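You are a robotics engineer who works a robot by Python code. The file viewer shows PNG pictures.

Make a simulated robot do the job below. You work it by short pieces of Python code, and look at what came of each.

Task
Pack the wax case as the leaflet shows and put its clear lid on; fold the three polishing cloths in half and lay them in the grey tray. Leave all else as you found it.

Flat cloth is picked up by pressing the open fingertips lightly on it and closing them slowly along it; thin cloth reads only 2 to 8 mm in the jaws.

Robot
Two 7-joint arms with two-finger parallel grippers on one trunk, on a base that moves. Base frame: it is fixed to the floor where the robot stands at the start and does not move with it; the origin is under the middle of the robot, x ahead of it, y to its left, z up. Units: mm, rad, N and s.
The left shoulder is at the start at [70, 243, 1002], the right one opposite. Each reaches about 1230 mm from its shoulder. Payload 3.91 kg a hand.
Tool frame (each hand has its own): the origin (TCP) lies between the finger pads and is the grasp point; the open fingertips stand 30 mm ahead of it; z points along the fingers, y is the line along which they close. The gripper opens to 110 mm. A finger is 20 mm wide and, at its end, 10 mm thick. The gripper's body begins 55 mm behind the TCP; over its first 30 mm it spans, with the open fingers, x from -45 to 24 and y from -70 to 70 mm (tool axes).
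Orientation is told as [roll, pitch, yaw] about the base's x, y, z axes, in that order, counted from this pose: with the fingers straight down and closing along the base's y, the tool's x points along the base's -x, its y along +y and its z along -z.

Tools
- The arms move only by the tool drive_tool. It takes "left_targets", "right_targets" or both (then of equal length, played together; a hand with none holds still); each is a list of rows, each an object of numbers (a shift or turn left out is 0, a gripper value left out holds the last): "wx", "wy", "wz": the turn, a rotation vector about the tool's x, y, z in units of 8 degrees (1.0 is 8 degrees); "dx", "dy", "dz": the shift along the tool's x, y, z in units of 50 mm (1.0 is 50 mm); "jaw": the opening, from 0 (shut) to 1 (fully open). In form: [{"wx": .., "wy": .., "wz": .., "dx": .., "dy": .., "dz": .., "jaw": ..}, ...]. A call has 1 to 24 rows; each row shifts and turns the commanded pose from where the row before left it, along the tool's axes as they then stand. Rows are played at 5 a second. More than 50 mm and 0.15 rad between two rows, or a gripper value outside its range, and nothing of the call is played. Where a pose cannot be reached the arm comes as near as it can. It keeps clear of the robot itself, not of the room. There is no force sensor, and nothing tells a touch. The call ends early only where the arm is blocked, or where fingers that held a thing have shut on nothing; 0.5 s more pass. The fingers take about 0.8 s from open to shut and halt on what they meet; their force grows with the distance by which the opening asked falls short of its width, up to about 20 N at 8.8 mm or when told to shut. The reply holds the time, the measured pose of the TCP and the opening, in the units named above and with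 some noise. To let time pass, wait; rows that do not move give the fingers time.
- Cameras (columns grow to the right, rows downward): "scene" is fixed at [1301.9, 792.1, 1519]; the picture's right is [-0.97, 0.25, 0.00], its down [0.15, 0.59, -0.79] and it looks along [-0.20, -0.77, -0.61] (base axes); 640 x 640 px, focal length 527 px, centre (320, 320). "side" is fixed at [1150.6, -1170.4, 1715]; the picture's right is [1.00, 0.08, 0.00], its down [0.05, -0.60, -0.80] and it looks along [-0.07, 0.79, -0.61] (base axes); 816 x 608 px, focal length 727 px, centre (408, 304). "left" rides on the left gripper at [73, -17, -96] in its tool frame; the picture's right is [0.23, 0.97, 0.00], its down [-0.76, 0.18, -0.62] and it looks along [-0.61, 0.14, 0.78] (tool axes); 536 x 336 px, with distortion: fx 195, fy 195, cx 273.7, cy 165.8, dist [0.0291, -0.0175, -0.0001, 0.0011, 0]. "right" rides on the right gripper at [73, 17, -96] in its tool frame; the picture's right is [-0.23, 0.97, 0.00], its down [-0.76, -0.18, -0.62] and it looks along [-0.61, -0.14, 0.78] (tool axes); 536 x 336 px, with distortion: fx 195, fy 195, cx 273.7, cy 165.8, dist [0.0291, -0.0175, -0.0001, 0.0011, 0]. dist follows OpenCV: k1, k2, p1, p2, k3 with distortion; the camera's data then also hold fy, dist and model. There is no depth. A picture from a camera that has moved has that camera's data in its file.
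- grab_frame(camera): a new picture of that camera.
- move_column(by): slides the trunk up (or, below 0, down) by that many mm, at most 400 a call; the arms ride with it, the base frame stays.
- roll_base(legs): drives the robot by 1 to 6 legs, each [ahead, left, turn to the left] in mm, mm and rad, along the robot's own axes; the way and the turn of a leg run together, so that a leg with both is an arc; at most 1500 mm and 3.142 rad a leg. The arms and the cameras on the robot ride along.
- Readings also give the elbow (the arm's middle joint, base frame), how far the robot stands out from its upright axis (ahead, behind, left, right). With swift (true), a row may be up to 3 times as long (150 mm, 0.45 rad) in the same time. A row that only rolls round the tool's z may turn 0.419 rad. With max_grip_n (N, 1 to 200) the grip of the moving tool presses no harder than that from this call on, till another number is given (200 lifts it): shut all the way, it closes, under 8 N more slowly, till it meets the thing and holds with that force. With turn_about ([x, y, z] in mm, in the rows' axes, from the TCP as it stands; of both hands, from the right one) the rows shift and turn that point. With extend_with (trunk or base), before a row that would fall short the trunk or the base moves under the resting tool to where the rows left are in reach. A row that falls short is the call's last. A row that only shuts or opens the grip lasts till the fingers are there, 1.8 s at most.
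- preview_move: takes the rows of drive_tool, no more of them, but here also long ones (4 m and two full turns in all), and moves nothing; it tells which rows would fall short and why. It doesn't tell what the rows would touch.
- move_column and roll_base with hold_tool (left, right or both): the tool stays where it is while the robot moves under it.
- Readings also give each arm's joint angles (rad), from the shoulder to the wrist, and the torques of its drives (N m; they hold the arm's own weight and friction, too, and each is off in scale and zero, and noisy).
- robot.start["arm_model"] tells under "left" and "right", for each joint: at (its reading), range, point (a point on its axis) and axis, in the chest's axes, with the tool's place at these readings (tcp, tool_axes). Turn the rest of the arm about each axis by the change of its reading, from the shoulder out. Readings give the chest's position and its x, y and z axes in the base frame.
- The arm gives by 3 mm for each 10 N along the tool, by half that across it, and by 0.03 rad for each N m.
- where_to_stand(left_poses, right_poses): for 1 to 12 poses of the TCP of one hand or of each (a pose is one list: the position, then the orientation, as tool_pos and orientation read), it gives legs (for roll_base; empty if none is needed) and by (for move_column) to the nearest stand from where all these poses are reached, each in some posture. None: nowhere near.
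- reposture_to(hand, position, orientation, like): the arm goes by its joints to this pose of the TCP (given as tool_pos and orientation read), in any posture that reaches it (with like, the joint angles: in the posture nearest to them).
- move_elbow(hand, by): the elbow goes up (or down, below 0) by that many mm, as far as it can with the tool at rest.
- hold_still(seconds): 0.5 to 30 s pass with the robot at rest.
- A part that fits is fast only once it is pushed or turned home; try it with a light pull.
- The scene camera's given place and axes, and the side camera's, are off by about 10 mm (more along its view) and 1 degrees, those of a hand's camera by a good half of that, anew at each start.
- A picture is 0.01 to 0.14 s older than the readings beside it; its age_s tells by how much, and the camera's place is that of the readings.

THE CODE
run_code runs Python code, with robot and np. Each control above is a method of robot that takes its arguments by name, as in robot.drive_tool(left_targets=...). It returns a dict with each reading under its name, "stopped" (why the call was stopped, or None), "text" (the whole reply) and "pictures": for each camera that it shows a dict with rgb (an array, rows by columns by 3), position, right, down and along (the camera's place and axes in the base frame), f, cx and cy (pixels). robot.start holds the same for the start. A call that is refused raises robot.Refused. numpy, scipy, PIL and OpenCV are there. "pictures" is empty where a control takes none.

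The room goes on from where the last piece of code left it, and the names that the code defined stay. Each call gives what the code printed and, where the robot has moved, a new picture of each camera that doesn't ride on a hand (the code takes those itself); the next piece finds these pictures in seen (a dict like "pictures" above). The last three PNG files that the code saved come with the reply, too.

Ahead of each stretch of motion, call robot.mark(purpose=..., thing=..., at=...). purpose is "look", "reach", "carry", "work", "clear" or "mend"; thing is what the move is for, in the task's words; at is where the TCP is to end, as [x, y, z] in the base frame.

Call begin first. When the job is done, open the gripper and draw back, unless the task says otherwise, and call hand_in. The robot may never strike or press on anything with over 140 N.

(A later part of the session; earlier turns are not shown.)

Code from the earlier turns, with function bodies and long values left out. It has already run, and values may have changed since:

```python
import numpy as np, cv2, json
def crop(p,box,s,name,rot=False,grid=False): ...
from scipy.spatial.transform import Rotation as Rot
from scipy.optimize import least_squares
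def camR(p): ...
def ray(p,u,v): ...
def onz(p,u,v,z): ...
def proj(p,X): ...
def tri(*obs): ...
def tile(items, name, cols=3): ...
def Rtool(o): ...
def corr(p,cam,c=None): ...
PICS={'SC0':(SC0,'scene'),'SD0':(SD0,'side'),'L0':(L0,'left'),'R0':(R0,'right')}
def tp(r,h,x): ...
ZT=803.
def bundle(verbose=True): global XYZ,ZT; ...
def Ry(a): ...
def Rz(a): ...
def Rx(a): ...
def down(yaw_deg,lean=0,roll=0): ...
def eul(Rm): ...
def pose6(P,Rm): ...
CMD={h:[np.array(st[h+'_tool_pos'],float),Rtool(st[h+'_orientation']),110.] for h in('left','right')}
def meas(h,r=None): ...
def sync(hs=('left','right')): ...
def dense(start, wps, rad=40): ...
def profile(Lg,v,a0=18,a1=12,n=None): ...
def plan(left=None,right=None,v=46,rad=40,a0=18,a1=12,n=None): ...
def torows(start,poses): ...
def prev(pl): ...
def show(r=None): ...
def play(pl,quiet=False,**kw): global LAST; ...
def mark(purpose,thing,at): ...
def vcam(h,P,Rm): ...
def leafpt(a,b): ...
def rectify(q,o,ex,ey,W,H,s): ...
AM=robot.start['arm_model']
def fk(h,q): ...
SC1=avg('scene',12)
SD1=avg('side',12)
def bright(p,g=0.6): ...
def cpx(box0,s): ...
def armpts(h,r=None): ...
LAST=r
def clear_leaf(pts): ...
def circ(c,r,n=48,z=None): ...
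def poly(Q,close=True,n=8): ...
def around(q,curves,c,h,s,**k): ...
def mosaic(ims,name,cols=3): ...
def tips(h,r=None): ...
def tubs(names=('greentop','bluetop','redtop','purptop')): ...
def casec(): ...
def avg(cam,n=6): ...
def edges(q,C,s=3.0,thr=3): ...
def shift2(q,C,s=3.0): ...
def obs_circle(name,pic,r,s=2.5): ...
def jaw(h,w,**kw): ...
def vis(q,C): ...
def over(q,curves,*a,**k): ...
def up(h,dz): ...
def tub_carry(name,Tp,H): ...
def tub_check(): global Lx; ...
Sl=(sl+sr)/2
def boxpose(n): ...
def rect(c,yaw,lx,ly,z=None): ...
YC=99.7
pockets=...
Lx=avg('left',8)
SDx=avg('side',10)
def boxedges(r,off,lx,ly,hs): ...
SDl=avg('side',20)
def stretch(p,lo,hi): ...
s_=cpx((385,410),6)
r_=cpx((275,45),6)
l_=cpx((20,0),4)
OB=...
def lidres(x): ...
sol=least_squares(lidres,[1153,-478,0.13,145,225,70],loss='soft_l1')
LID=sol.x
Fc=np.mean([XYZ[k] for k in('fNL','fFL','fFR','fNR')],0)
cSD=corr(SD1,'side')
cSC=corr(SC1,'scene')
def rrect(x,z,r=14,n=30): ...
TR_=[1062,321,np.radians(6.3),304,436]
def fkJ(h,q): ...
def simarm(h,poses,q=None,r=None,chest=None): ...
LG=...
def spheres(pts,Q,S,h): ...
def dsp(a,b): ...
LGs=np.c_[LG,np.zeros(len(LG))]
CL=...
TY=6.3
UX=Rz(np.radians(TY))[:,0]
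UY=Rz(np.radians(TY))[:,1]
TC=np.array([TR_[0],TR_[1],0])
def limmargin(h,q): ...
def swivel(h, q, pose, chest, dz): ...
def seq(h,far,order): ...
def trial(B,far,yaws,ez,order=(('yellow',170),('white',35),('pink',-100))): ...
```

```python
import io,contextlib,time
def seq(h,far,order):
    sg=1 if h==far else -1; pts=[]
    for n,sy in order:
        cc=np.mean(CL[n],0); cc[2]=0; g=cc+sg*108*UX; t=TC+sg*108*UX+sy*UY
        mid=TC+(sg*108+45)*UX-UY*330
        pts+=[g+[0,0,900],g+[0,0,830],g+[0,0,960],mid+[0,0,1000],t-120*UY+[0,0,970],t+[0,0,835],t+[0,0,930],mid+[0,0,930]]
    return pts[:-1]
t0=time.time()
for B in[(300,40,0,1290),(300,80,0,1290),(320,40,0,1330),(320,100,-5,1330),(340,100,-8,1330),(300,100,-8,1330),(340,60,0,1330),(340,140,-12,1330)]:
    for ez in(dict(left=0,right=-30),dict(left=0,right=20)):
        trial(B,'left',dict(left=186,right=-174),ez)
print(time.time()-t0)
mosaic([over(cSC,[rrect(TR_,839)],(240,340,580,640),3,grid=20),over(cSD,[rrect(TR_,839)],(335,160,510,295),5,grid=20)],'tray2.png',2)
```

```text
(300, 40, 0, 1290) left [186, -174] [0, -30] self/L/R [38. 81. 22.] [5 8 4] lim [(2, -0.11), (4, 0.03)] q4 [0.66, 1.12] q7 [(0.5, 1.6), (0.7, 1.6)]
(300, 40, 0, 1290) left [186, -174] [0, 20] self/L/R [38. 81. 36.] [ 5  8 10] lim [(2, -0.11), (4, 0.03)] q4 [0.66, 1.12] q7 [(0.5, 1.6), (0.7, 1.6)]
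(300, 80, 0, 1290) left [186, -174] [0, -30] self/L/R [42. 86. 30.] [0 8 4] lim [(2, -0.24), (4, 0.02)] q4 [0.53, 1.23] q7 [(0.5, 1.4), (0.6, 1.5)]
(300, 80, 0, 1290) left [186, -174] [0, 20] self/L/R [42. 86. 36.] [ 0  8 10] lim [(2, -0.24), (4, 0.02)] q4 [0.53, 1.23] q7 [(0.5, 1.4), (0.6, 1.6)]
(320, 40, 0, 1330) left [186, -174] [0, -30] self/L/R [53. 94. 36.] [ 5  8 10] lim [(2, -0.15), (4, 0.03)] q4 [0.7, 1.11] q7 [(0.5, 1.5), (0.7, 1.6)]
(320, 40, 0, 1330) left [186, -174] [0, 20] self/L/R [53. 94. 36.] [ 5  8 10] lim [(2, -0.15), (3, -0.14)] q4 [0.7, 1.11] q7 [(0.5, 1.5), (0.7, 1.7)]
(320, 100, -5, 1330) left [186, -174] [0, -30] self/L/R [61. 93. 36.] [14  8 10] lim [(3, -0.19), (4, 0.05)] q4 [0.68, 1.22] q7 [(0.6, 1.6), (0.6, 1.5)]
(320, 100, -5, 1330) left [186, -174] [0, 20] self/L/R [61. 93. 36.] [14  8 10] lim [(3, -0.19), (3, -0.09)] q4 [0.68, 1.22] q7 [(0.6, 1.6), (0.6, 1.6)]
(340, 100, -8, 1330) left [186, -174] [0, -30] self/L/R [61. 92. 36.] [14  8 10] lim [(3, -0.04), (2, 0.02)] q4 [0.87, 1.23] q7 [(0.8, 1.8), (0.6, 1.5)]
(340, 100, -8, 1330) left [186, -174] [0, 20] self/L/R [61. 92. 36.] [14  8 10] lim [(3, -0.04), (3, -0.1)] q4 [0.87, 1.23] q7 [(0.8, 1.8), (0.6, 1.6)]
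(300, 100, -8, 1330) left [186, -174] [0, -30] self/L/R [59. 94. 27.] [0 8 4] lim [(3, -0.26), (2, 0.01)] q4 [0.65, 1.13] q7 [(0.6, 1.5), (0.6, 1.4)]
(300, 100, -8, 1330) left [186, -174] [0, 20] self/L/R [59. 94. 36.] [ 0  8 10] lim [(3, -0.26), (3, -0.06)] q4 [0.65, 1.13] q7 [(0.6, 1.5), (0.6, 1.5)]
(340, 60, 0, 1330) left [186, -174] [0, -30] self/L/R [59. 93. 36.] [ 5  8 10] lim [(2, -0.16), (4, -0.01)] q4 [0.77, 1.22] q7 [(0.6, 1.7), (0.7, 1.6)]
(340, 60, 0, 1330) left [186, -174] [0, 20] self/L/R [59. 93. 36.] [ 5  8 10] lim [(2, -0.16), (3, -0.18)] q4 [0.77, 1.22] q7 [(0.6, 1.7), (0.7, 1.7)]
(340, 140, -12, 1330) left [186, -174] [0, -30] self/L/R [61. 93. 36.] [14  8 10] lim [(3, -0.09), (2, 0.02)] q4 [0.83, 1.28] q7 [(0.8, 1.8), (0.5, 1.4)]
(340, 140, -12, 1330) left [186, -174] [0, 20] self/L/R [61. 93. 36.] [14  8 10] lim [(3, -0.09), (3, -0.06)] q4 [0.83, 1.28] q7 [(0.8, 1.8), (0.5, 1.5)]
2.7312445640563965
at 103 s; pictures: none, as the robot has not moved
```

View /workdir/runs/start0/tray.png

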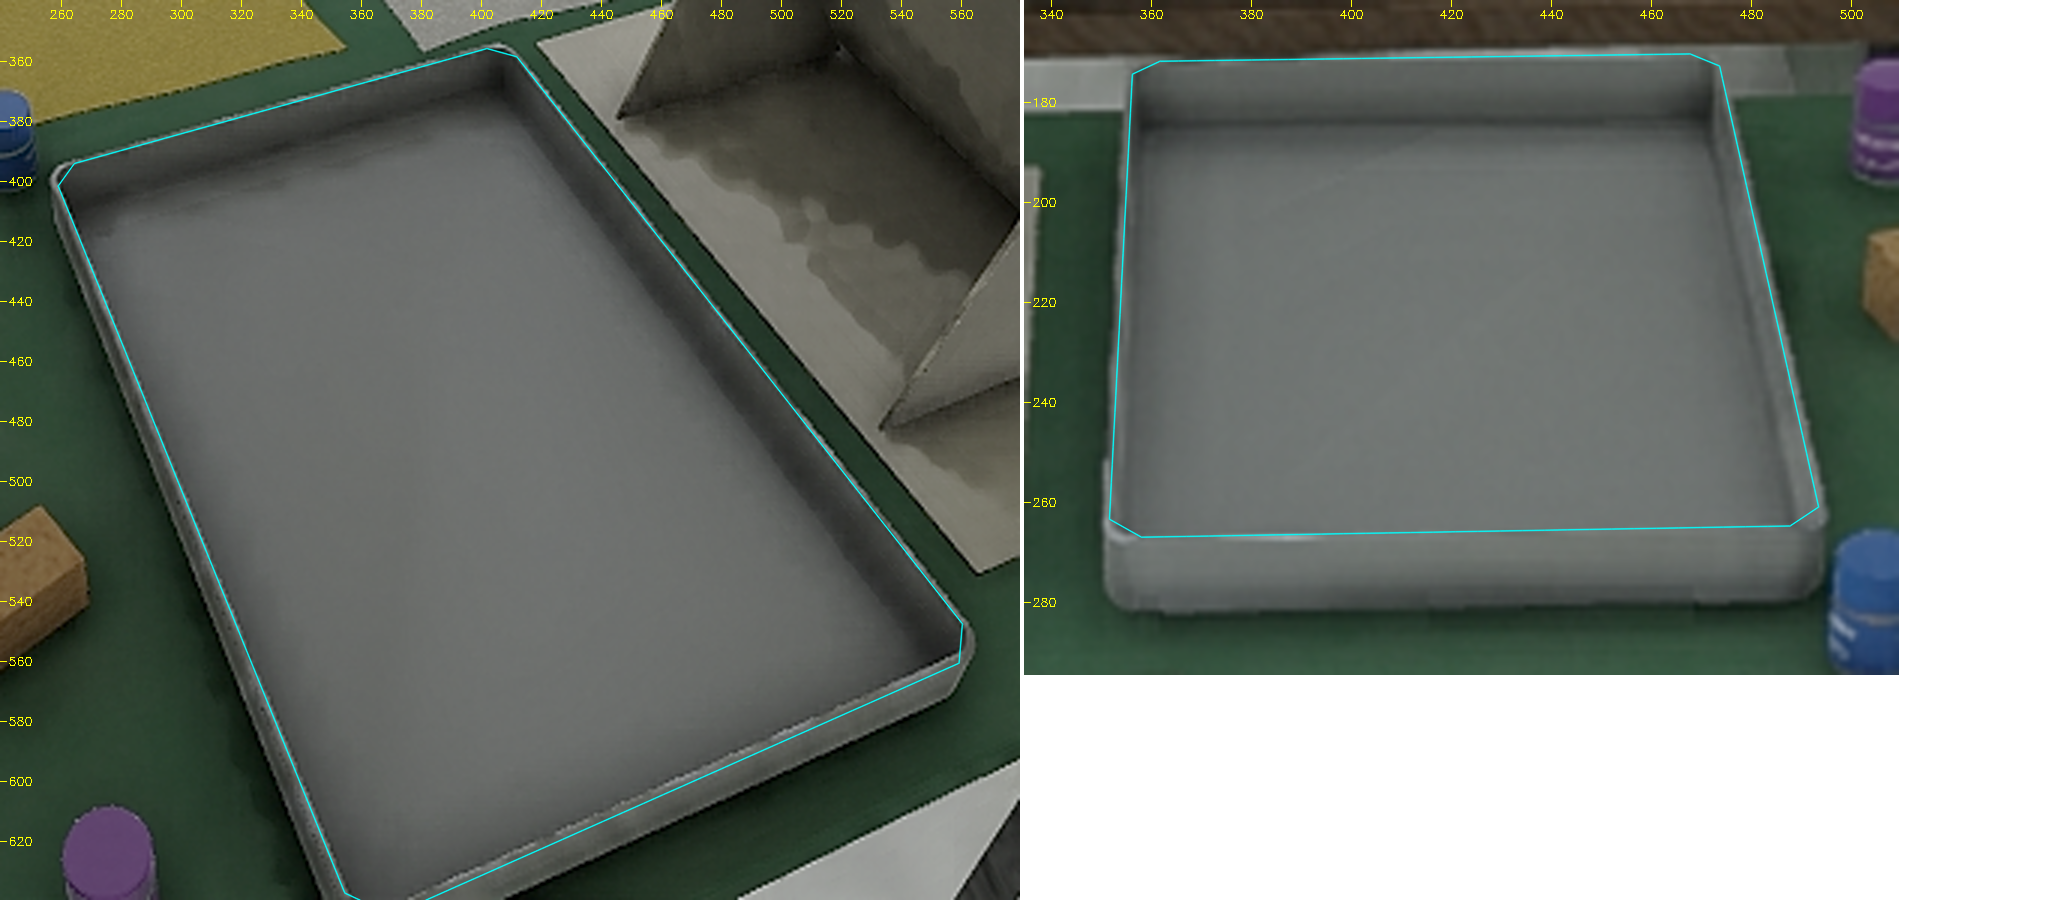

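```python
TR_=[1062,319.5,np.radians(6.3),304,432]; TC=np.array([TR_[0],TR_[1],0])
yl=np.degrees(LID[2]); K=np.array([1153.65,-477.35,895.])
sync(['right'])
park=np.array([1280,-65,1000.])
wl=[(up('left',45),),(up('left',85),),(park,down(186),60)]
wr=[((K[0]-10,K[1]-12,985),down(yl),52),((K[0],K[1],945),)]
pl=plan(left=wl,right=wr,rad=28)
oL=simarm('left',pl['left']); oR=simarm('right',pl['right'])
d=np.array([[dsp(spheres(a[1],a[3],a[4],'left'),spheres(b[1],b[3],b[4],'right')),dsp(spheres(a[1],a[3],a[4],'left'),LGs)] for a,b in zip(oL,oR)]); print(d.min(0),np.round(oR[-1][0],2))
o=simarm('right',[(K+(np.array([1326,-333,982])-K)*t+[0,0,87*(1-t)],down(9)) for t in np.linspace(0,1,8)]+[(np.array([1326,-333,912.]),down(9.7))],oR[-1][0]); print(np.round(o[-1][0],2),dsp(spheres(o[-1][1],o[-1][3],o[-1][4],'right'),spheres(oL[-1][1],oL[-1][3],oL[-1][4],'left')))
r=prev(pl)
if d.min()>35 and 'every row is in reach' in r['text']:
    mark('clear','cork block',up('left',55))
    jaw('left',47)
    pl=plan(left=wl,right=wr,rad=28)
    mark('reach','clear lid',[K[0],K[1],900])
    r=play(pl)
    R15=avg('right',6); r15=LAST; PICS['R15']=(R15,'right'); L15=avg('left',4); PICS['L15']=(L15,'left')
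    def lidc(c,yaw,z0): return [rect(c,yaw,145.1,226.3,z=z0),rect(c,yaw,145.1,226.3,z=z0+65.3)]
    over(corr(R15,'right'),lidc(K,yl,ZT)+[circ(K,14.5)]+tips('right'),(60,0,500,220),3,'a.png',grid=20)
    over(corr(L15,'left'),casec()+pockets,(0,0,536,220),2.5,'b.png',grid=20)
```

```text
[235.6  56.3] [-1.1  2.5  0.5  1.9  1.8 -0.8  0.8]
[-1.3  2.8  0.7  1.4  2.  -0.9  0.6] 129.01316232631717
15 rows: every row is in reach
left [1279.4  -65.3 1000.4] ori [   0.     0.1 -174.3] w 60.3 err [-0.6 -0.3  0.4] [ 0.  -0.1 -0.3] elb [944.0, 318.0, 1187.0] q [1.32, 0.65, -1.39, 1.62, -1.78, 1.6, 1.04]
right [1152.9 -476.3  947. ] ori [-0.1  0.2  7.3] w 51.0 err [-0.8  1.1  2. ] [-0.1  0.2 -0.3] elb [912.0, -772.0, 1477.0] q [-1.08, 2.5, 0.58, 1.93, 1.77, -0.83, 0.89]
t 107.4 base [436.2, -223.8, -0.001] chest [448.2, -223.8, 1291.4] stopped None
at 107 s; pictures: scene, side, a.png, b.png
```

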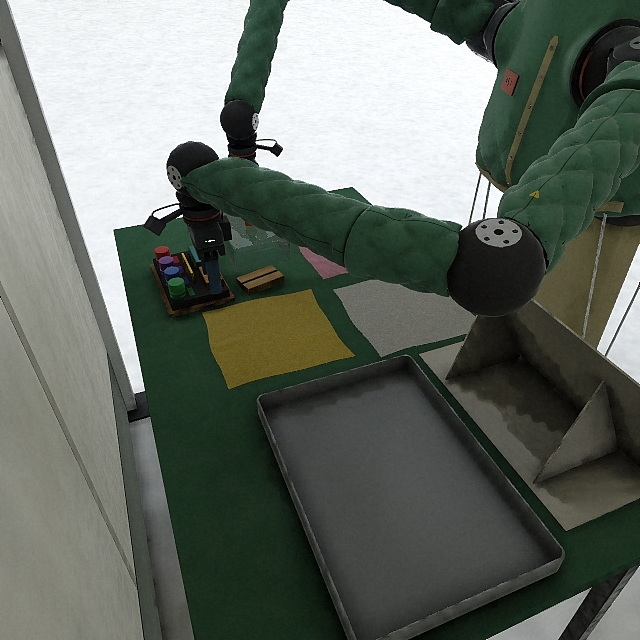

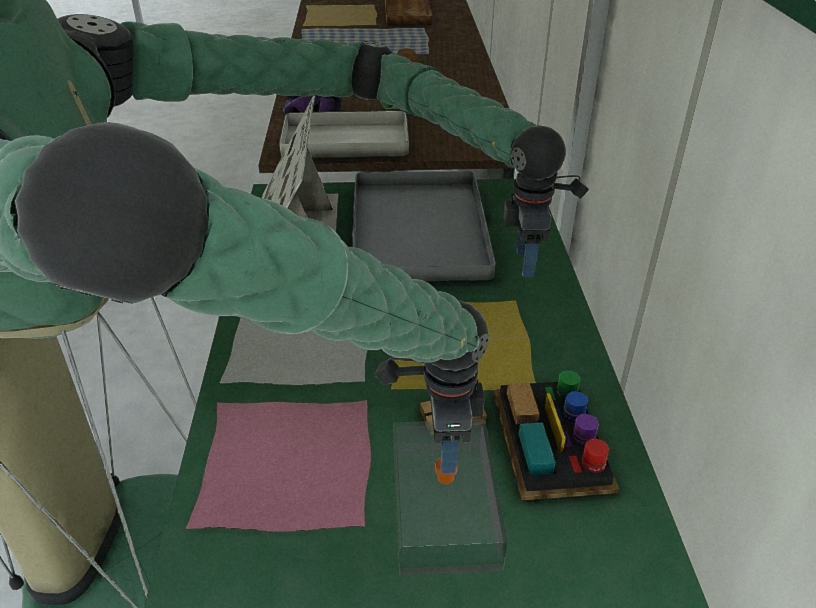

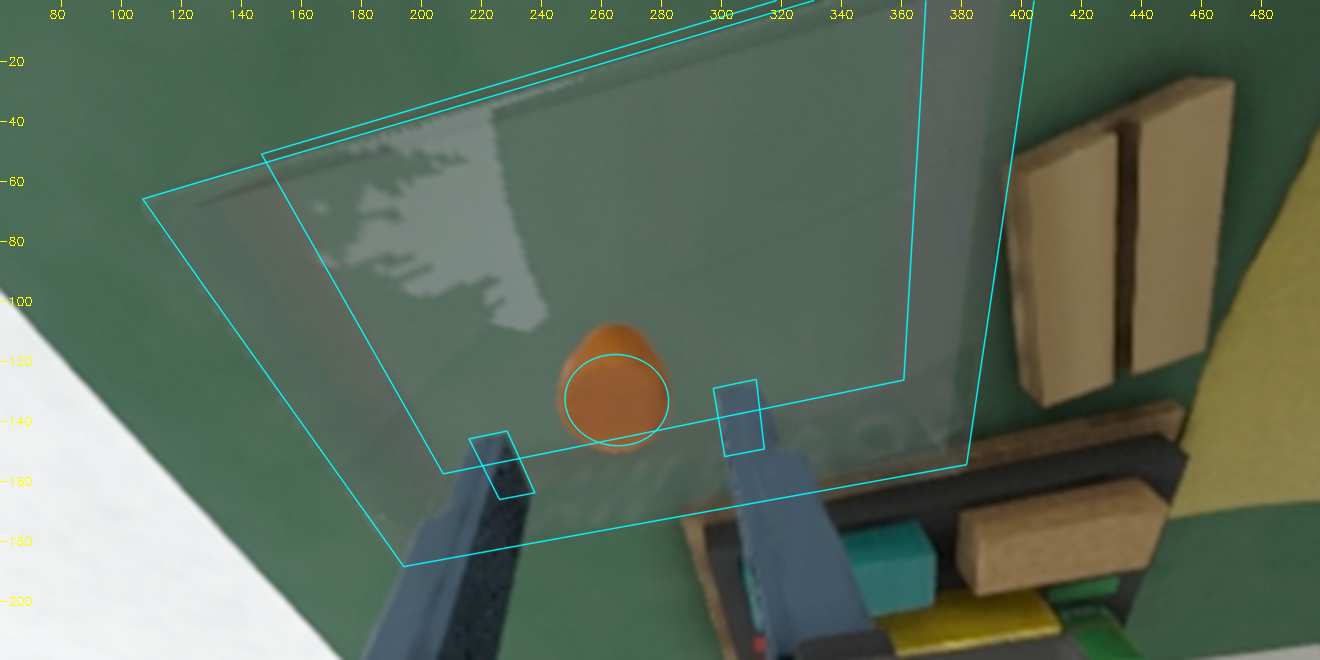

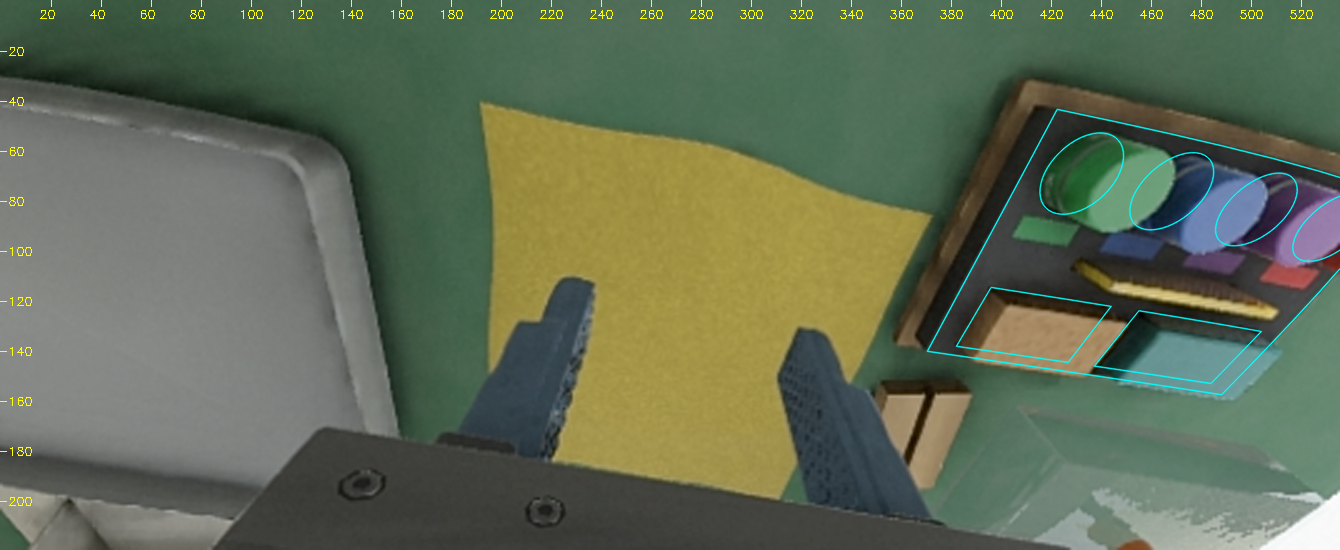

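```python
Fc2=(Fc+Sl-Rz(np.radians(YC-90))@[0.3,0.1,0])/2; print(Fc,Fc2)
pl=plan(right=[((K[0],K[1],900),),((K[0],K[1],985),),((Fc2[0],Fc2[1],985),down(9.7)),((Fc2[0],Fc2[1],910),)],rad=15)
r=prev(pl)
# what the arm's self-motion allows at the case
c=np.array(LAST['chest position']); A=np.array(LAST['chest axes']).T
o=simarm('right',pl['right']); q=o[-1][0]
for dz in(150,100,50,0,-50,-100,-150):
    q=swivel('right',q,(np.array([Fc2[0],Fc2[1],912.]),down(9.7)),(c,A),dz); print(dz,np.round(q,2).tolist(),A@fkJ('right',q)[2][3]+c)
q=corr(R15,'right'); print(shift2(q,circ(K,15.8)[:-1],3))
over(stretch(q,50,130),[],(90,0,420,200),4,'a.png',g=1,grid=20)
```

```text
[1326.1 -333.   829.6] [1326.  -333.   830.1]
12 rows: right hand would fall short: row 6, 7, 8, 9, 10, 11, 12 (row 6: joint 1, 2 at its end (1 is at the shoulder); short by 22.0 mm and 0.0 rad; another posture of the arm reaches the last pose; with extend_with the robot looks for a place from which the rows are in reach)
150 [-1.24, 2.94, 0.54, 1.39, 2.27, -0.79, 0.54] [1025.  -552.1 1436.8]
100 [-1.34, 2.82, 0.77, 1.39, 2.0, -0.93, 0.66] [1023.  -611.8 1386.8]
50 [-1.43, 2.74, 0.96, 1.39, 1.82, -1.06, 0.71] [1017.8 -648.1 1339.4]
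0 [-1.55, 2.68, 1.17, 1.39, 1.67, -1.18, 0.73] [1009.8 -674.2 1286.8]
-50 [-1.67, 2.65, 1.36, 1.39, 1.53, -1.3, 0.74] [1000.4 -688.6 1237. ]
-100 [-1.78, 2.64, 1.55, 1.39, 1.41, -1.41, 0.73] [ 989.6 -694.  1187.1]
-150 [-1.9, 2.64, 1.74, 1.39, 1.28, -1.52, 0.7] [ 977.5 -690.8 1137.3]
(array([-0.8,  1.2,  0.3]), np.float64(0.2981962929639059))
at 107 s; pictures: scene, side, a.png
```

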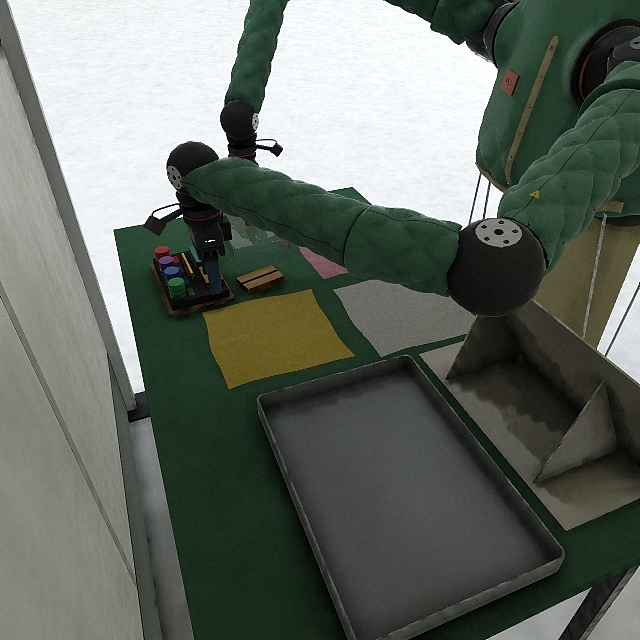

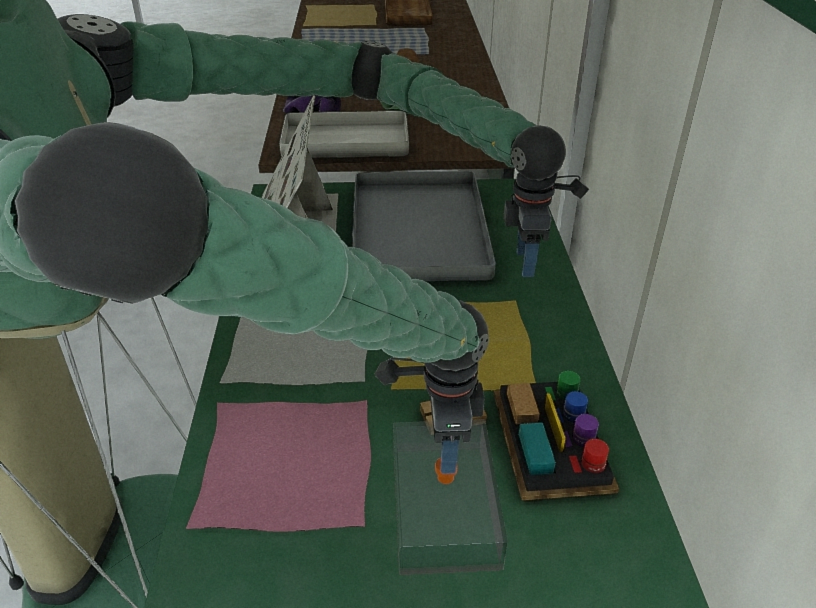

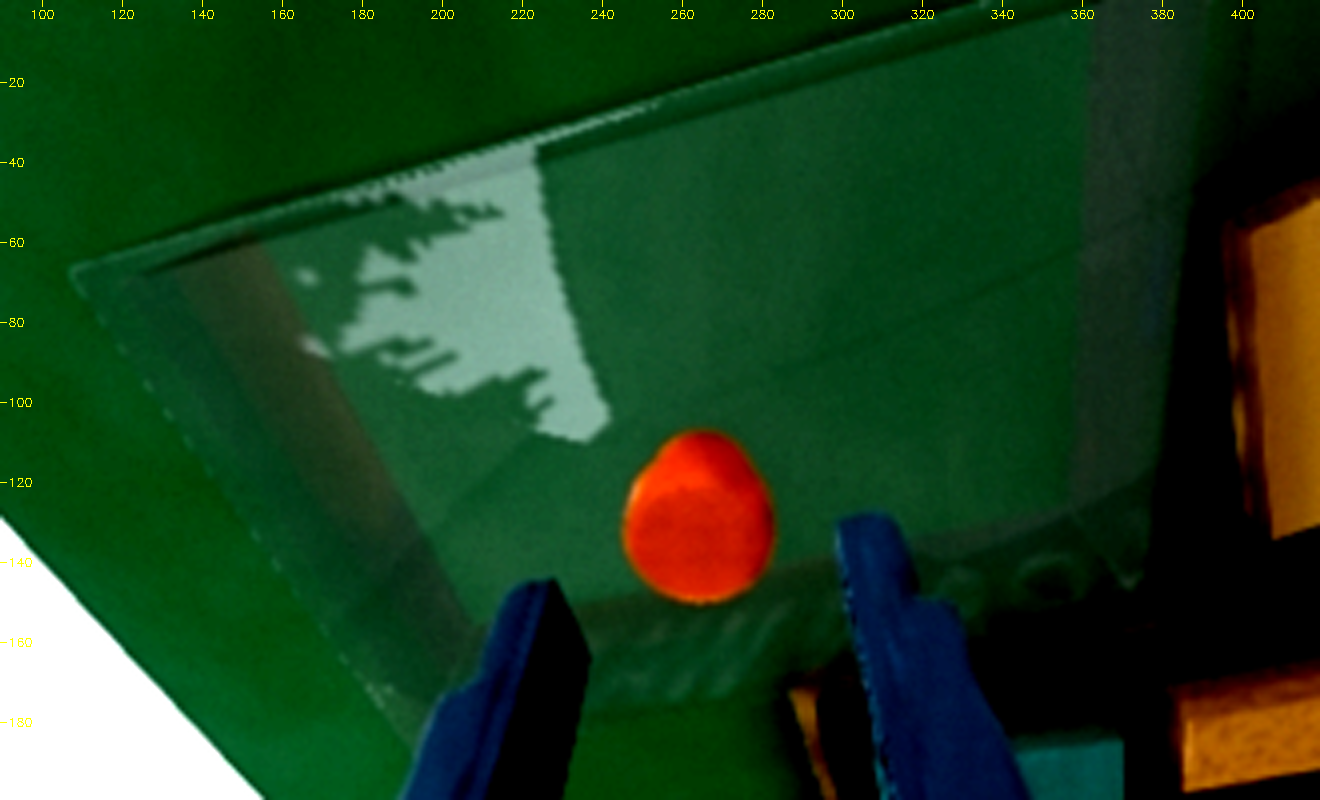

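```python
chest=(c,A)
def ikn(P,Rm,dz,flipw,yaw):
    q0=np.array([1.5,0.6,-1.7,1.5,-1.6,1.35,-1.9]); P0,R0_,_,_=fkJ('right',q0); s=[c+A@P0,A@R0_]; y0=np.degrees(eul(s[1])[2])
    q=simarm('right',[(s[0]+(P-s[0])*t,down(y0+(yaw-y0)*t)) for t in np.linspace(0,1,14)],q0,chest=chest)[-1][0]
    q=swivel('right',q,(P,Rm),chest,dz)
    if flipw: q=q+[0,0,0,0,np.pi,-2*q[5],np.pi]; q=simarm('right',[(P,Rm)],q,chest=chest)[0][0]
    return q
Bp=np.array([K[0],K[1],1010.])
for Ap in[(1153,-477,1040),(1030,-620,1040),(930,-700,1040),(850,-760,1040)]:
    Ap=np.array(Ap,float); qa=simarm('right',plan(right=[(Ap,)])['right'])[-1][0]
    for dz in(120,0):
        for fw in(0,1):
            qb=ikn(Bp,down(yl),dz,fw,yl)
            T=[fkJ('right',qa+(qb-qa)*t) for t in np.linspace(0,1,30)]; Pp_=np.array([c+A@t[0]+[7,0,-6] for t in T])
            u=Bp-Ap; s=np.clip((Pp_-Ap)@u/(u@u),0,1); dev=np.linalg.norm(Pp_-Ap-s[:,None]*u,axis=1)
            print(Ap,dz,fw,np.round(qa,2).tolist(),np.round(qb,2).tolist(),'dev',round(dev.max()),'zmin',round(Pp_[:,2].min()),'tilt',round(max(np.degrees(np.arccos(-t[1][2,2])) for t in T)))
```

```text
[1153. -477. 1040.] 120 0 [-0.96, 2.46, 0.62, 1.95, 1.88, -0.94, 0.81] [1.93, 0.83, -2.22, 1.94, -1.47, 1.13, -2.26] dev 429 zmin 985 tilt 77
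[1153. -477. 1040.] 120 1 [-0.96, 2.46, 0.62, 1.95, 1.88, -0.94, 0.81] [1.93, 0.83, -2.22, 1.94, 1.67, -1.13, 0.88] dev 428 zmin 920 tilt 26
[1153. -477. 1040.] 0 0 [-0.96, 2.46, 0.62, 1.95, 1.88, -0.94, 0.81] [1.58, 0.93, -1.76, 1.94, -1.63, 1.4, -2.26] dev 400 zmin 989 tilt 77
[1153. -477. 1040.] 0 1 [-0.96, 2.46, 0.62, 1.95, 1.88, -0.94, 0.81] [1.58, 0.93, -1.76, 1.94, 1.51, -1.4, 0.88] dev 429 zmin 941 tilt 16
[1030. -620. 1040.] 120 0 [-0.7, 2.13, 0.36, 2.18, 1.71, -1.0, 0.73] [1.93, 0.83, -2.22, 1.94, -1.47, 1.13, -2.26] dev 189 zmin 986 tilt 81
[1030. -620. 1040.] 120 1 [-0.7, 2.13, 0.36, 2.18, 1.71, -1.0, 0.73] [1.93, 0.83, -2.22, 1.94, 1.67, -1.13, 0.88] dev 164 zmin 920 tilt 27
[1030. -620. 1040.] 0 0 [-0.7, 2.13, 0.36, 2.18, 1.71, -1.0, 0.73] [1.58, 0.93, -1.76, 1.94, -1.63, 1.4, -2.26] dev 192 zmin 991 tilt 82
[1030. -620. 1040.] 0 1 [-0.7, 2.13, 0.36, 2.18, 1.71, -1.0, 0.73] [1.58, 0.93, -1.76, 1.94, 1.51, -1.4, 0.88] dev 172 zmin 938 tilt 17
[ 930. -700. 1040.] 120 0 [-0.17, 1.85, -0.13, 2.32, 1.57, -1.16, 0.62] [1.93, 0.83, -2.22, 1.94, -1.47, 1.13, -2.26] dev 122 zmin 991 tilt 83
[ 930. -700. 1040.] 120 1 [-0.17, 1.85, -0.13, 2.32, 1.57, -1.16, 0.62] [1.93, 0.83, -2.22, 1.94, 1.67, -1.13, 0.88] dev 94 zmin 933 tilt 24
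[ 930. -700. 1040.] 0 0 [-0.17, 1.85, -0.13, 2.32, 1.57, -1.16, 0.62] [1.58, 0.93, -1.76, 1.94, -1.63, 1.4, -2.26] dev 136 zmin 997 tilt 85
[ 930. -700. 1040.] 0 1 [-0.17, 1.85, -0.13, 2.32, 1.57, -1.16, 0.62] [1.58, 0.93, -1.76, 1.94, 1.51, -1.4, 0.88] dev 82 zmin 947 tilt 16
[ 850. -760. 1040.] 120 0 [0.18, 2.06, -0.65, 2.39, 1.62, -0.93, 0.46] [1.93, 0.83, -2.22, 1.94, -1.47, 1.13, -2.26] dev 100 zmin 988 tilt 78
[ 850. -760. 1040.] 120 1 [0.18, 2.06, -0.65, 2.39, 1.62, -0.93, 0.46] [1.93, 0.83, -2.22, 1.94, 1.67, -1.13, 0.88] dev 106 zmin 919 tilt 24
[ 850. -760. 1040.] 0 0 [0.18, 2.06, -0.65, 2.39, 1.62, -0.93, 0.46] [1.58, 0.93, -1.76, 1.94, -1.63, 1.4, -2.26] dev 108 zmin 993 tilt 80
[ 850. -760. 1040.] 0 1 [0.18, 2.06, -0.65, 2.39, 1.62, -0.93, 0.46] [1.58, 0.93, -1.76, 1.94, 1.51, -1.4, 0.88] dev 94 zmin 935 tilt 16
at 107 s; pictures: none, as the robot has not moved
```

```python
Bp=np.array([K[0],K[1],1040.]); qb=ikn(Bp,down(yl),10,1,yl); print(np.round(qb,2))
mark('reach','clear lid',[K[0],K[1],900])
r=play(plan(right=[(up('right',50),),((1005,-645,1070),)],rad=24))
try:
    r=robot.reposture_to(hand='right',position=[float(v) for v in Bp],orientation=[float(v) for v in eul(down(yl))],like=[float(v) for v in qb])
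    LAST=r; CMD['right'][0]=Bp.copy(); CMD['right'][1]=down(yl); show()
except robot.Refused as e:
    print('refused',e)
```

```text
[ 1.6  0.9 -1.7  1.9  1.5 -1.4  0.9]
left [1279.2  -66.3 1000.8] ori [   0.     0.1 -174.3] w 60.3 err [-0.8 -1.3  0.8] [ 0.  -0.1 -0.3] elb [945.0, 317.0, 1186.0] q [1.32, 0.65, -1.39, 1.61, -1.78, 1.6, 1.04]
right [1003.9 -644.1 1071.8] ori [0.1 0.  7.4] w 51.0 err [-1.1  0.9  1.8] [ 0.1  0.  -0.2] elb [660.0, -949.0, 1482.0] q [-0.54, 2.02, 0.3, 2.24, 1.7, -1.11, 0.7]
t 110.2 base [436.1, -223.8, -0.001] chest [445.6, -226.0, 1290.4] stopped None
left [1279.   -65.8 1000.4] ori [   0.     0.1 -174.3] w 60.3 err [-1.  -0.8  0.4] [ 0.  -0.1 -0.3] elb [945.0, 318.0, 1189.0] q [1.33, 0.65, -1.4, 1.62, -1.77, 1.6, 1.04]
right [1152.7 -477.4 1040.5] ori [0.1 0.1 7.6] w 51.0 err [-1.  -0.   0.5] [0.1 0.1 0.1] elb [851.0, -882.0, 1288.0] q [1.57, 0.94, -1.68, 1.97, 1.52, -1.47, 0.89]
t 118.9 base [436.2, -223.8, -0.001] chest [447.5, -224.7, 1290.0] stopped None
at 119 s; pictures: scene, side
```

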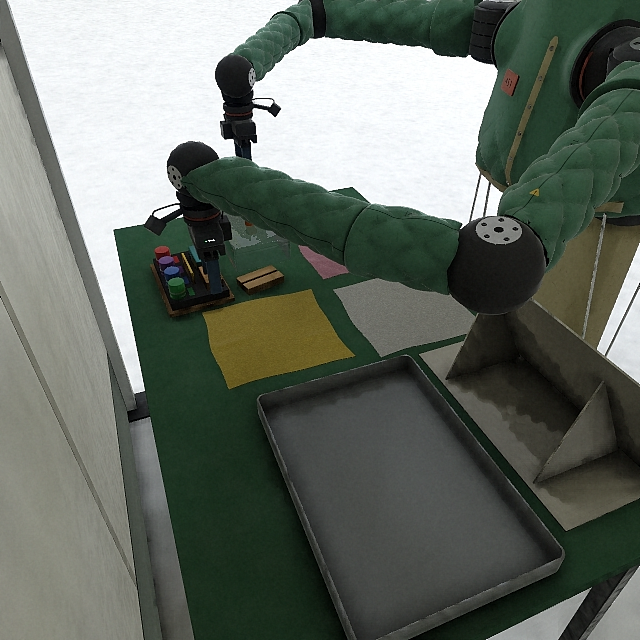

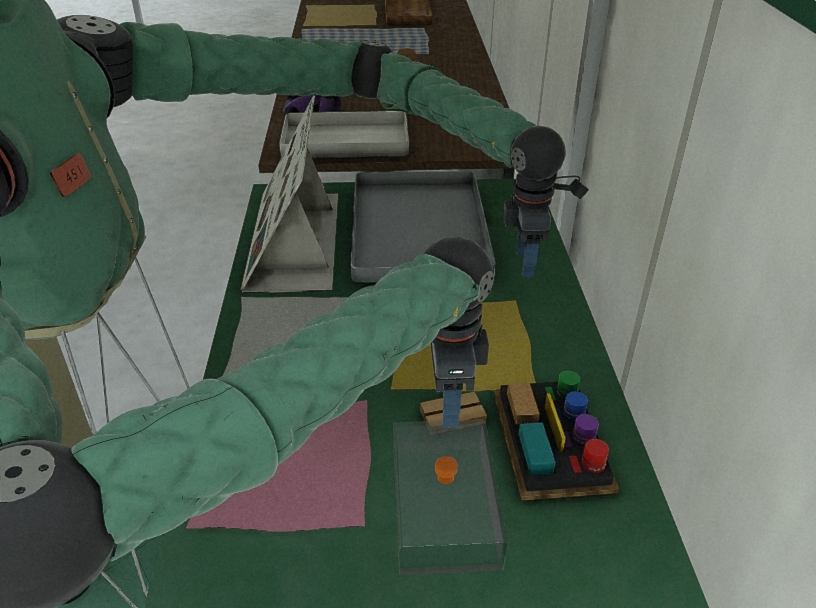

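```python
R16=avg('right',6); PICS['R16']=(R16,'right'); r16=LAST
over(corr(R16,'right'),lidc(K,yl,ZT)+[circ(K,15.8)]+casec(),(150,20,450,220),4,'c.png',grid=20)
pl=plan(right=[((K[0],K[1],900),),((K[0],K[1],985),),((Fc2[0],Fc2[1],985),down(9.7)),((Fc2[0],Fc2[1],910),)],rad=15)
r=prev(pl)
if 'every row is in reach' in r['text']:
    play(plan(right=[((K[0]+1.2,K[1]-0.3,900),)],v=36,a1=9),quiet=True)
    r=jaw('right',0,max_grip_n=200); show(); rLid=LAST; print(r['right_joint torques'])
    P,Rm=meas('right'); offL=Rm.T@(K-P); print(offL)
    if 25<r['right_width']<36:
        tL=Fc2-down(9.7)@[offL[0],0,0]
        mark('carry','clear lid',[tL[0],tL[1],912])
        r=play(plan(right=[(up('right',92),),((tL[0],tL[1],992),down(9.7)),((tL[0],tL[1],978),)],rad=14,v=36,a0=12,a1=9)); print(r['right_joint torques'])
        R17=avg('right',8); L17=avg('left',8); SD17=avg('side',16); r17=LAST
        def heldlid(r,off):
            P,Rm=meas('right',r)
            return [poly([P+Rm@[off[0]+a*72.55,off[1]+b*113.15,off[2]+h] for a,b in((1,1),(-1,1),(-1,-1),(1,-1))],n=20) for h in(895-ZT-65.3,895-ZT)]
        foam=[poly([XYZ[k] for k in('fNL','fFL','fFR','fNR')],n=20)]
        o_=np.array([offL[0],0,offL[2]])
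        over(corr(R17,'right'),heldlid(r17,o_)+foam,(30,0,480,230),3,'a.png',grid=20)
        mosaic([over(corr(SD17,'side'),heldlid(r17,o_)+foam,(490,320,650,510),5),over(corr(L17,'left'),heldlid(r17,o_)+foam,(350,20,536,200),5)],'b.png',2)
```

```text
14 rows: every row is in reach
left [1279.4  -65.8 1000.4] ori [   0.     0.1 -174.3] w 60.3 err [-0.6 -0.8  0.4] [ 0.  -0.1 -0.3] elb [945.0, 318.0, 1190.0] q [1.33, 0.65, -1.4, 1.62, -1.77, 1.6, 1.04]
right [1154.2 -477.7  900.3] ori [ 0.2 -0.2  7.6] w 31.5 err [-0.7 -0.   0.3] [ 0.2 -0.1  0.1] elb [859.0, -870.0, 1227.0] q [1.41, 0.91, -1.74, 1.9, 1.37, -1.32, 0.89]
t 121.2 base [436.2, -223.8, -0.001] chest [447.9, -224.5, 1290.6] stopped None
[46.01, 4.4, 18.36, 3.29, 0.2, 0.03, 0.02]
[0.5 0.4 5.3]
left [1279.6  -64.5 1000.2] ori [   0.1    0.1 -174.3] w 60.3 err [-0.4  0.5  0.2] [-0.1 -0.1 -0.3] elb [944.0, 320.0, 1189.0] q [1.33, 0.66, -1.4, 1.62, -1.77, 1.6, 1.05]
right [1326.5 -332.7  978.1] ori [-0.2  0.1  9.8] w 31.5 err [-0.   0.3  0.1] [-0.2  0.1  0.1] elb [988.0, -707.0, 1252.0] q [1.5, 0.53, -1.67, 1.46, 1.52, -1.42, 0.76]
t 124.7 base [436.2, -223.8, -0.001] chest [450.0, -223.0, 1289.2] stopped None
[62.85, 2.25, 21.85, 2.61, 0.23, 0.14, 0.04]
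at 125 s; pictures: scene, side, c.png, a.png, b.png
```

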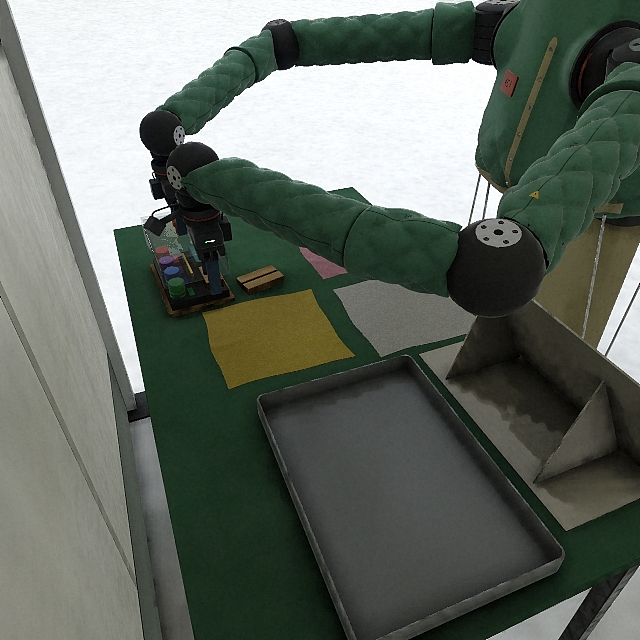

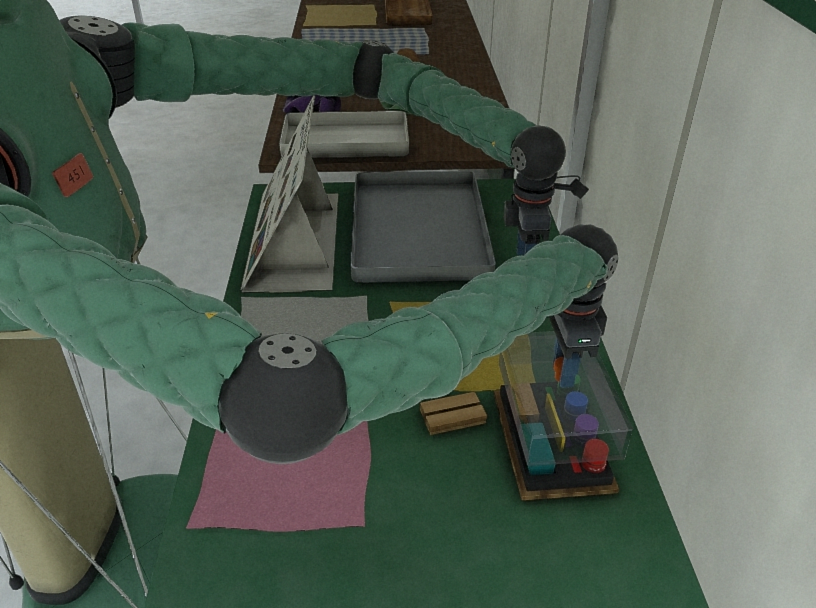

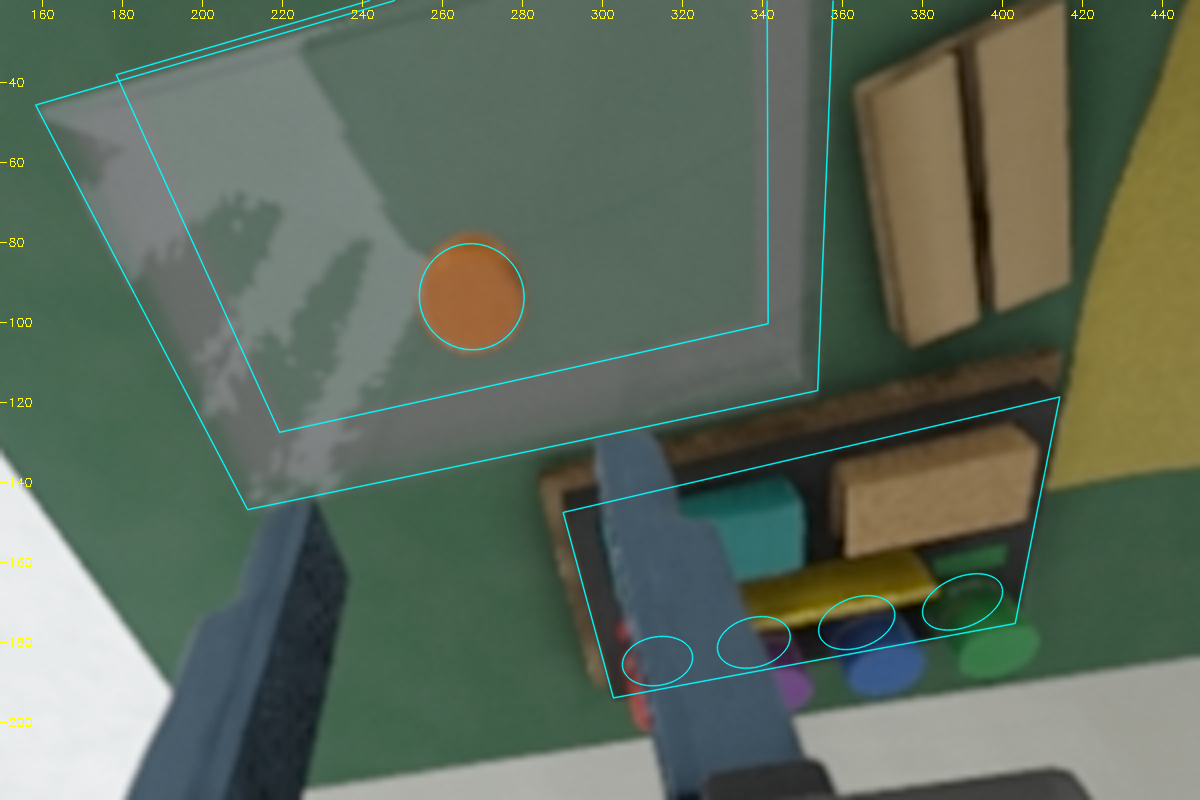

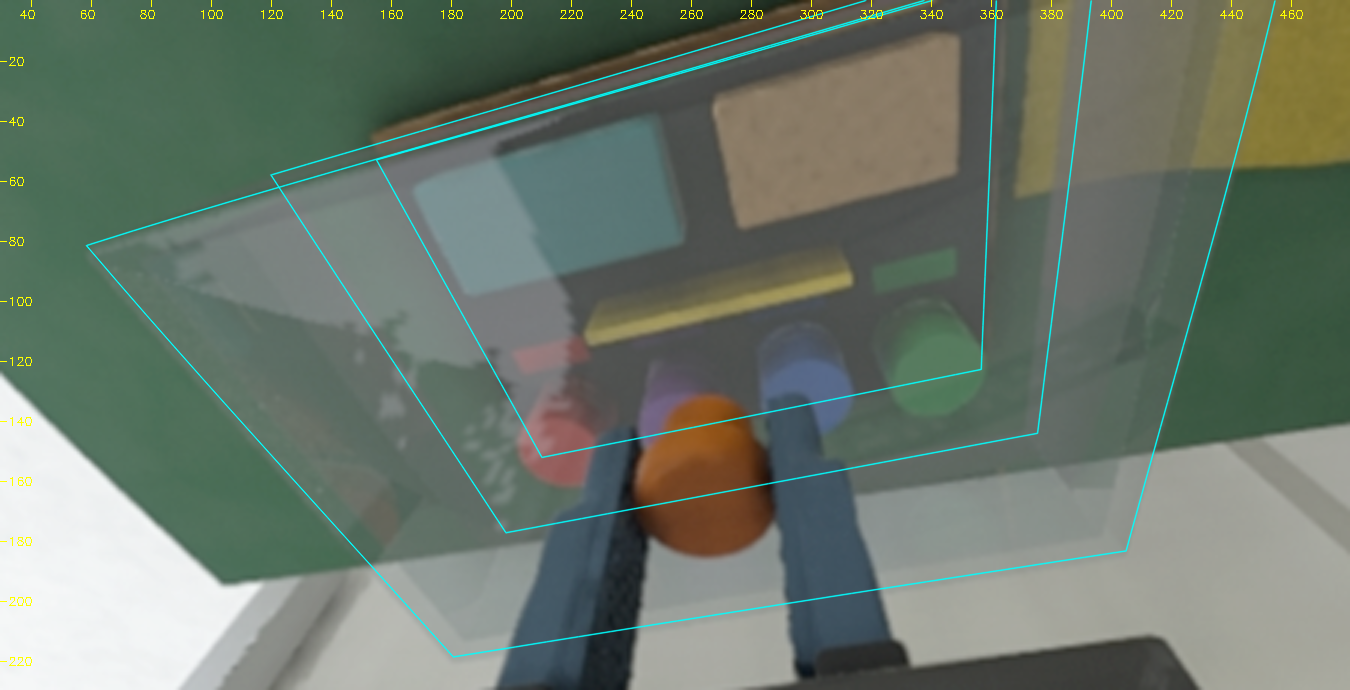

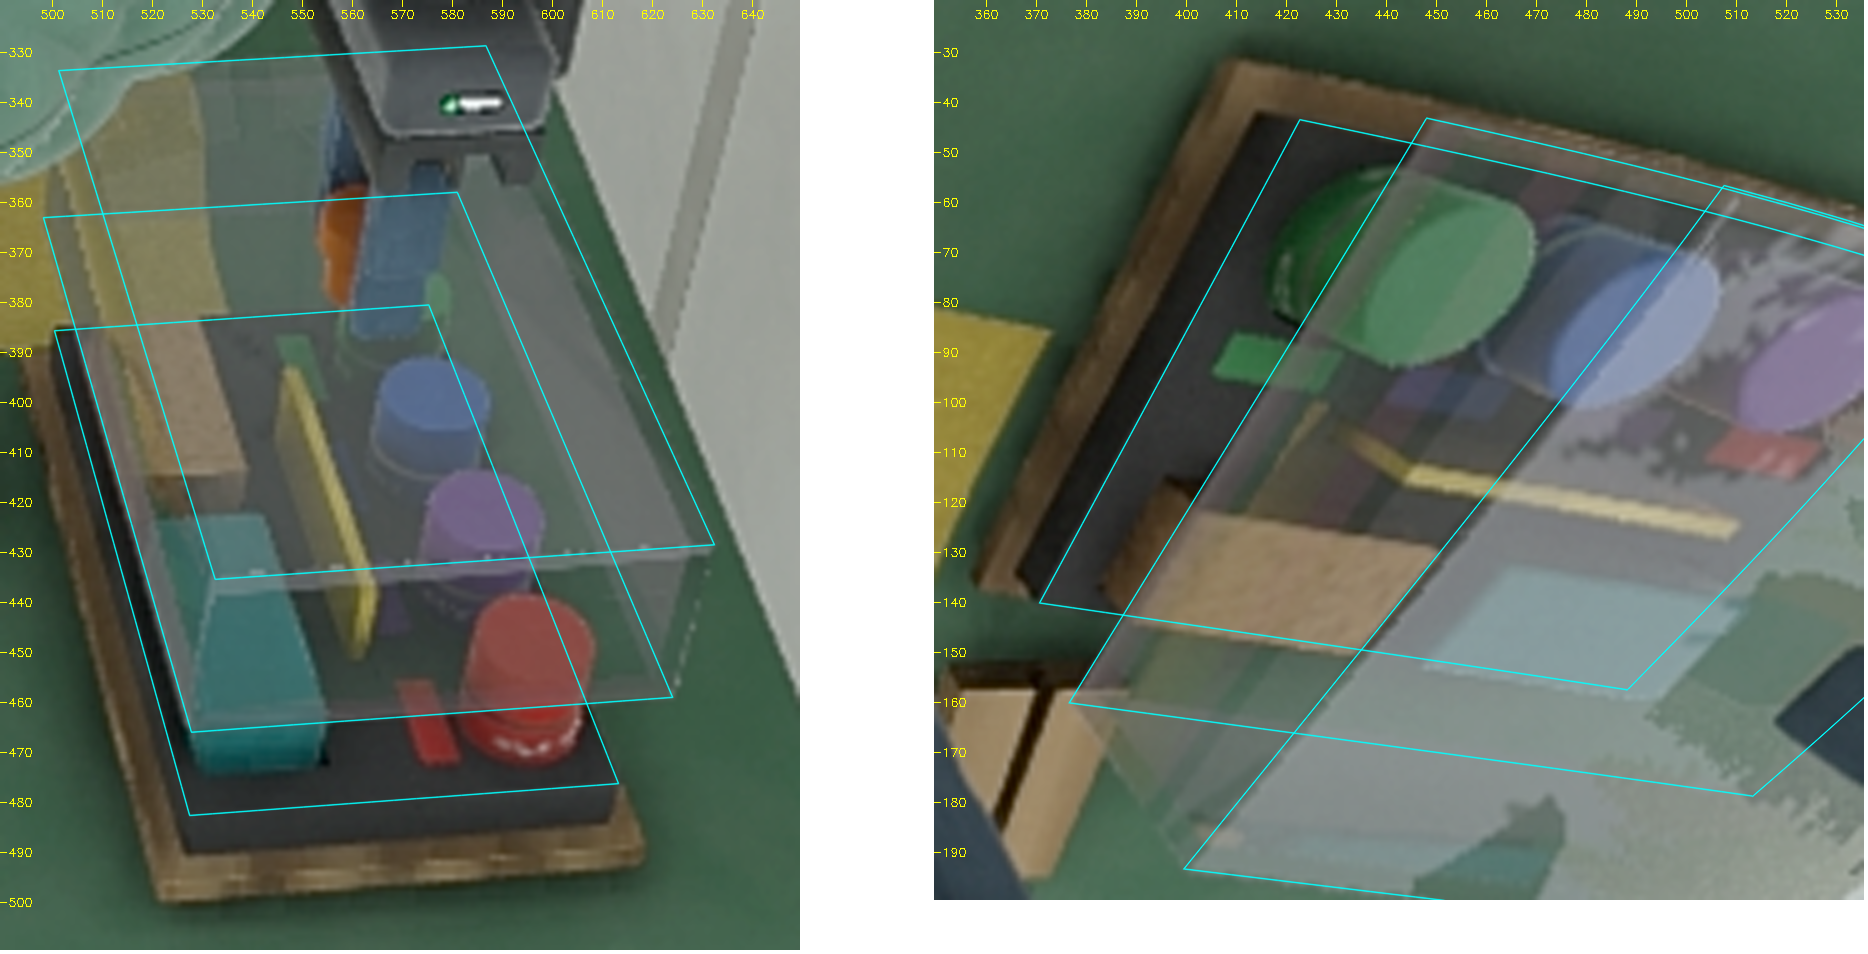

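```python
r=play(plan(right=[((tL[0]-0.3,tL[1]-0.3,938),),((tL[0]-0.3,tL[1]-0.3,913),)],v=12,a0=8,a1=3,rad=2)); print(r['right_joint torques'],r17['right_joint torques'])
def lid_check():
    global Rx_,Lx,SDx
    Rx_=avg('right',6); Lx=avg('left',6); SDx=avg('side',12)
    mosaic([over(corr(SDx,'side'),[],(490,350,650,510),5),over(corr(SDx,'side'),heldlid(LAST,o_),(490,350,650,510),5)],'a.png',2)
    mosaic([over(corr(Lx,'left'),[],(350,20,536,180),5),over(corr(Lx,'left'),heldlid(LAST,o_),(350,20,536,180),5)],'b.png',2)
lid_check()
```

```text
left [1279.5  -64.3  999.8] ori [   0.1    0.1 -174.3] w 60.3 err [-0.5  0.7 -0.2] [-0.1 -0.1 -0.3] elb [944.0, 319.0, 1190.0] q [1.33, 0.65, -1.4, 1.62, -1.77, 1.6, 1.05]
right [1326.2 -333.1  914.7] ori [0.5 0.  9.8] w 31.5 err [-0.   0.2  1.7] [0.5 0.1 0.1] elb [988.0, -701.0, 1220.0] q [1.43, 0.52, -1.69, 1.42, 1.48, -1.35, 0.75]
t 126.8 base [436.2, -223.8, -0.001] chest [449.3, -222.6, 1290.8] stopped None
[56.96, 3.93, 16.84, 1.94, -0.18, -0.43, -0.13] [62.85, 2.25, 21.85, 2.61, 0.23, 0.14, 0.04]
at 127 s; pictures: scene, side, a.png, b.png
```

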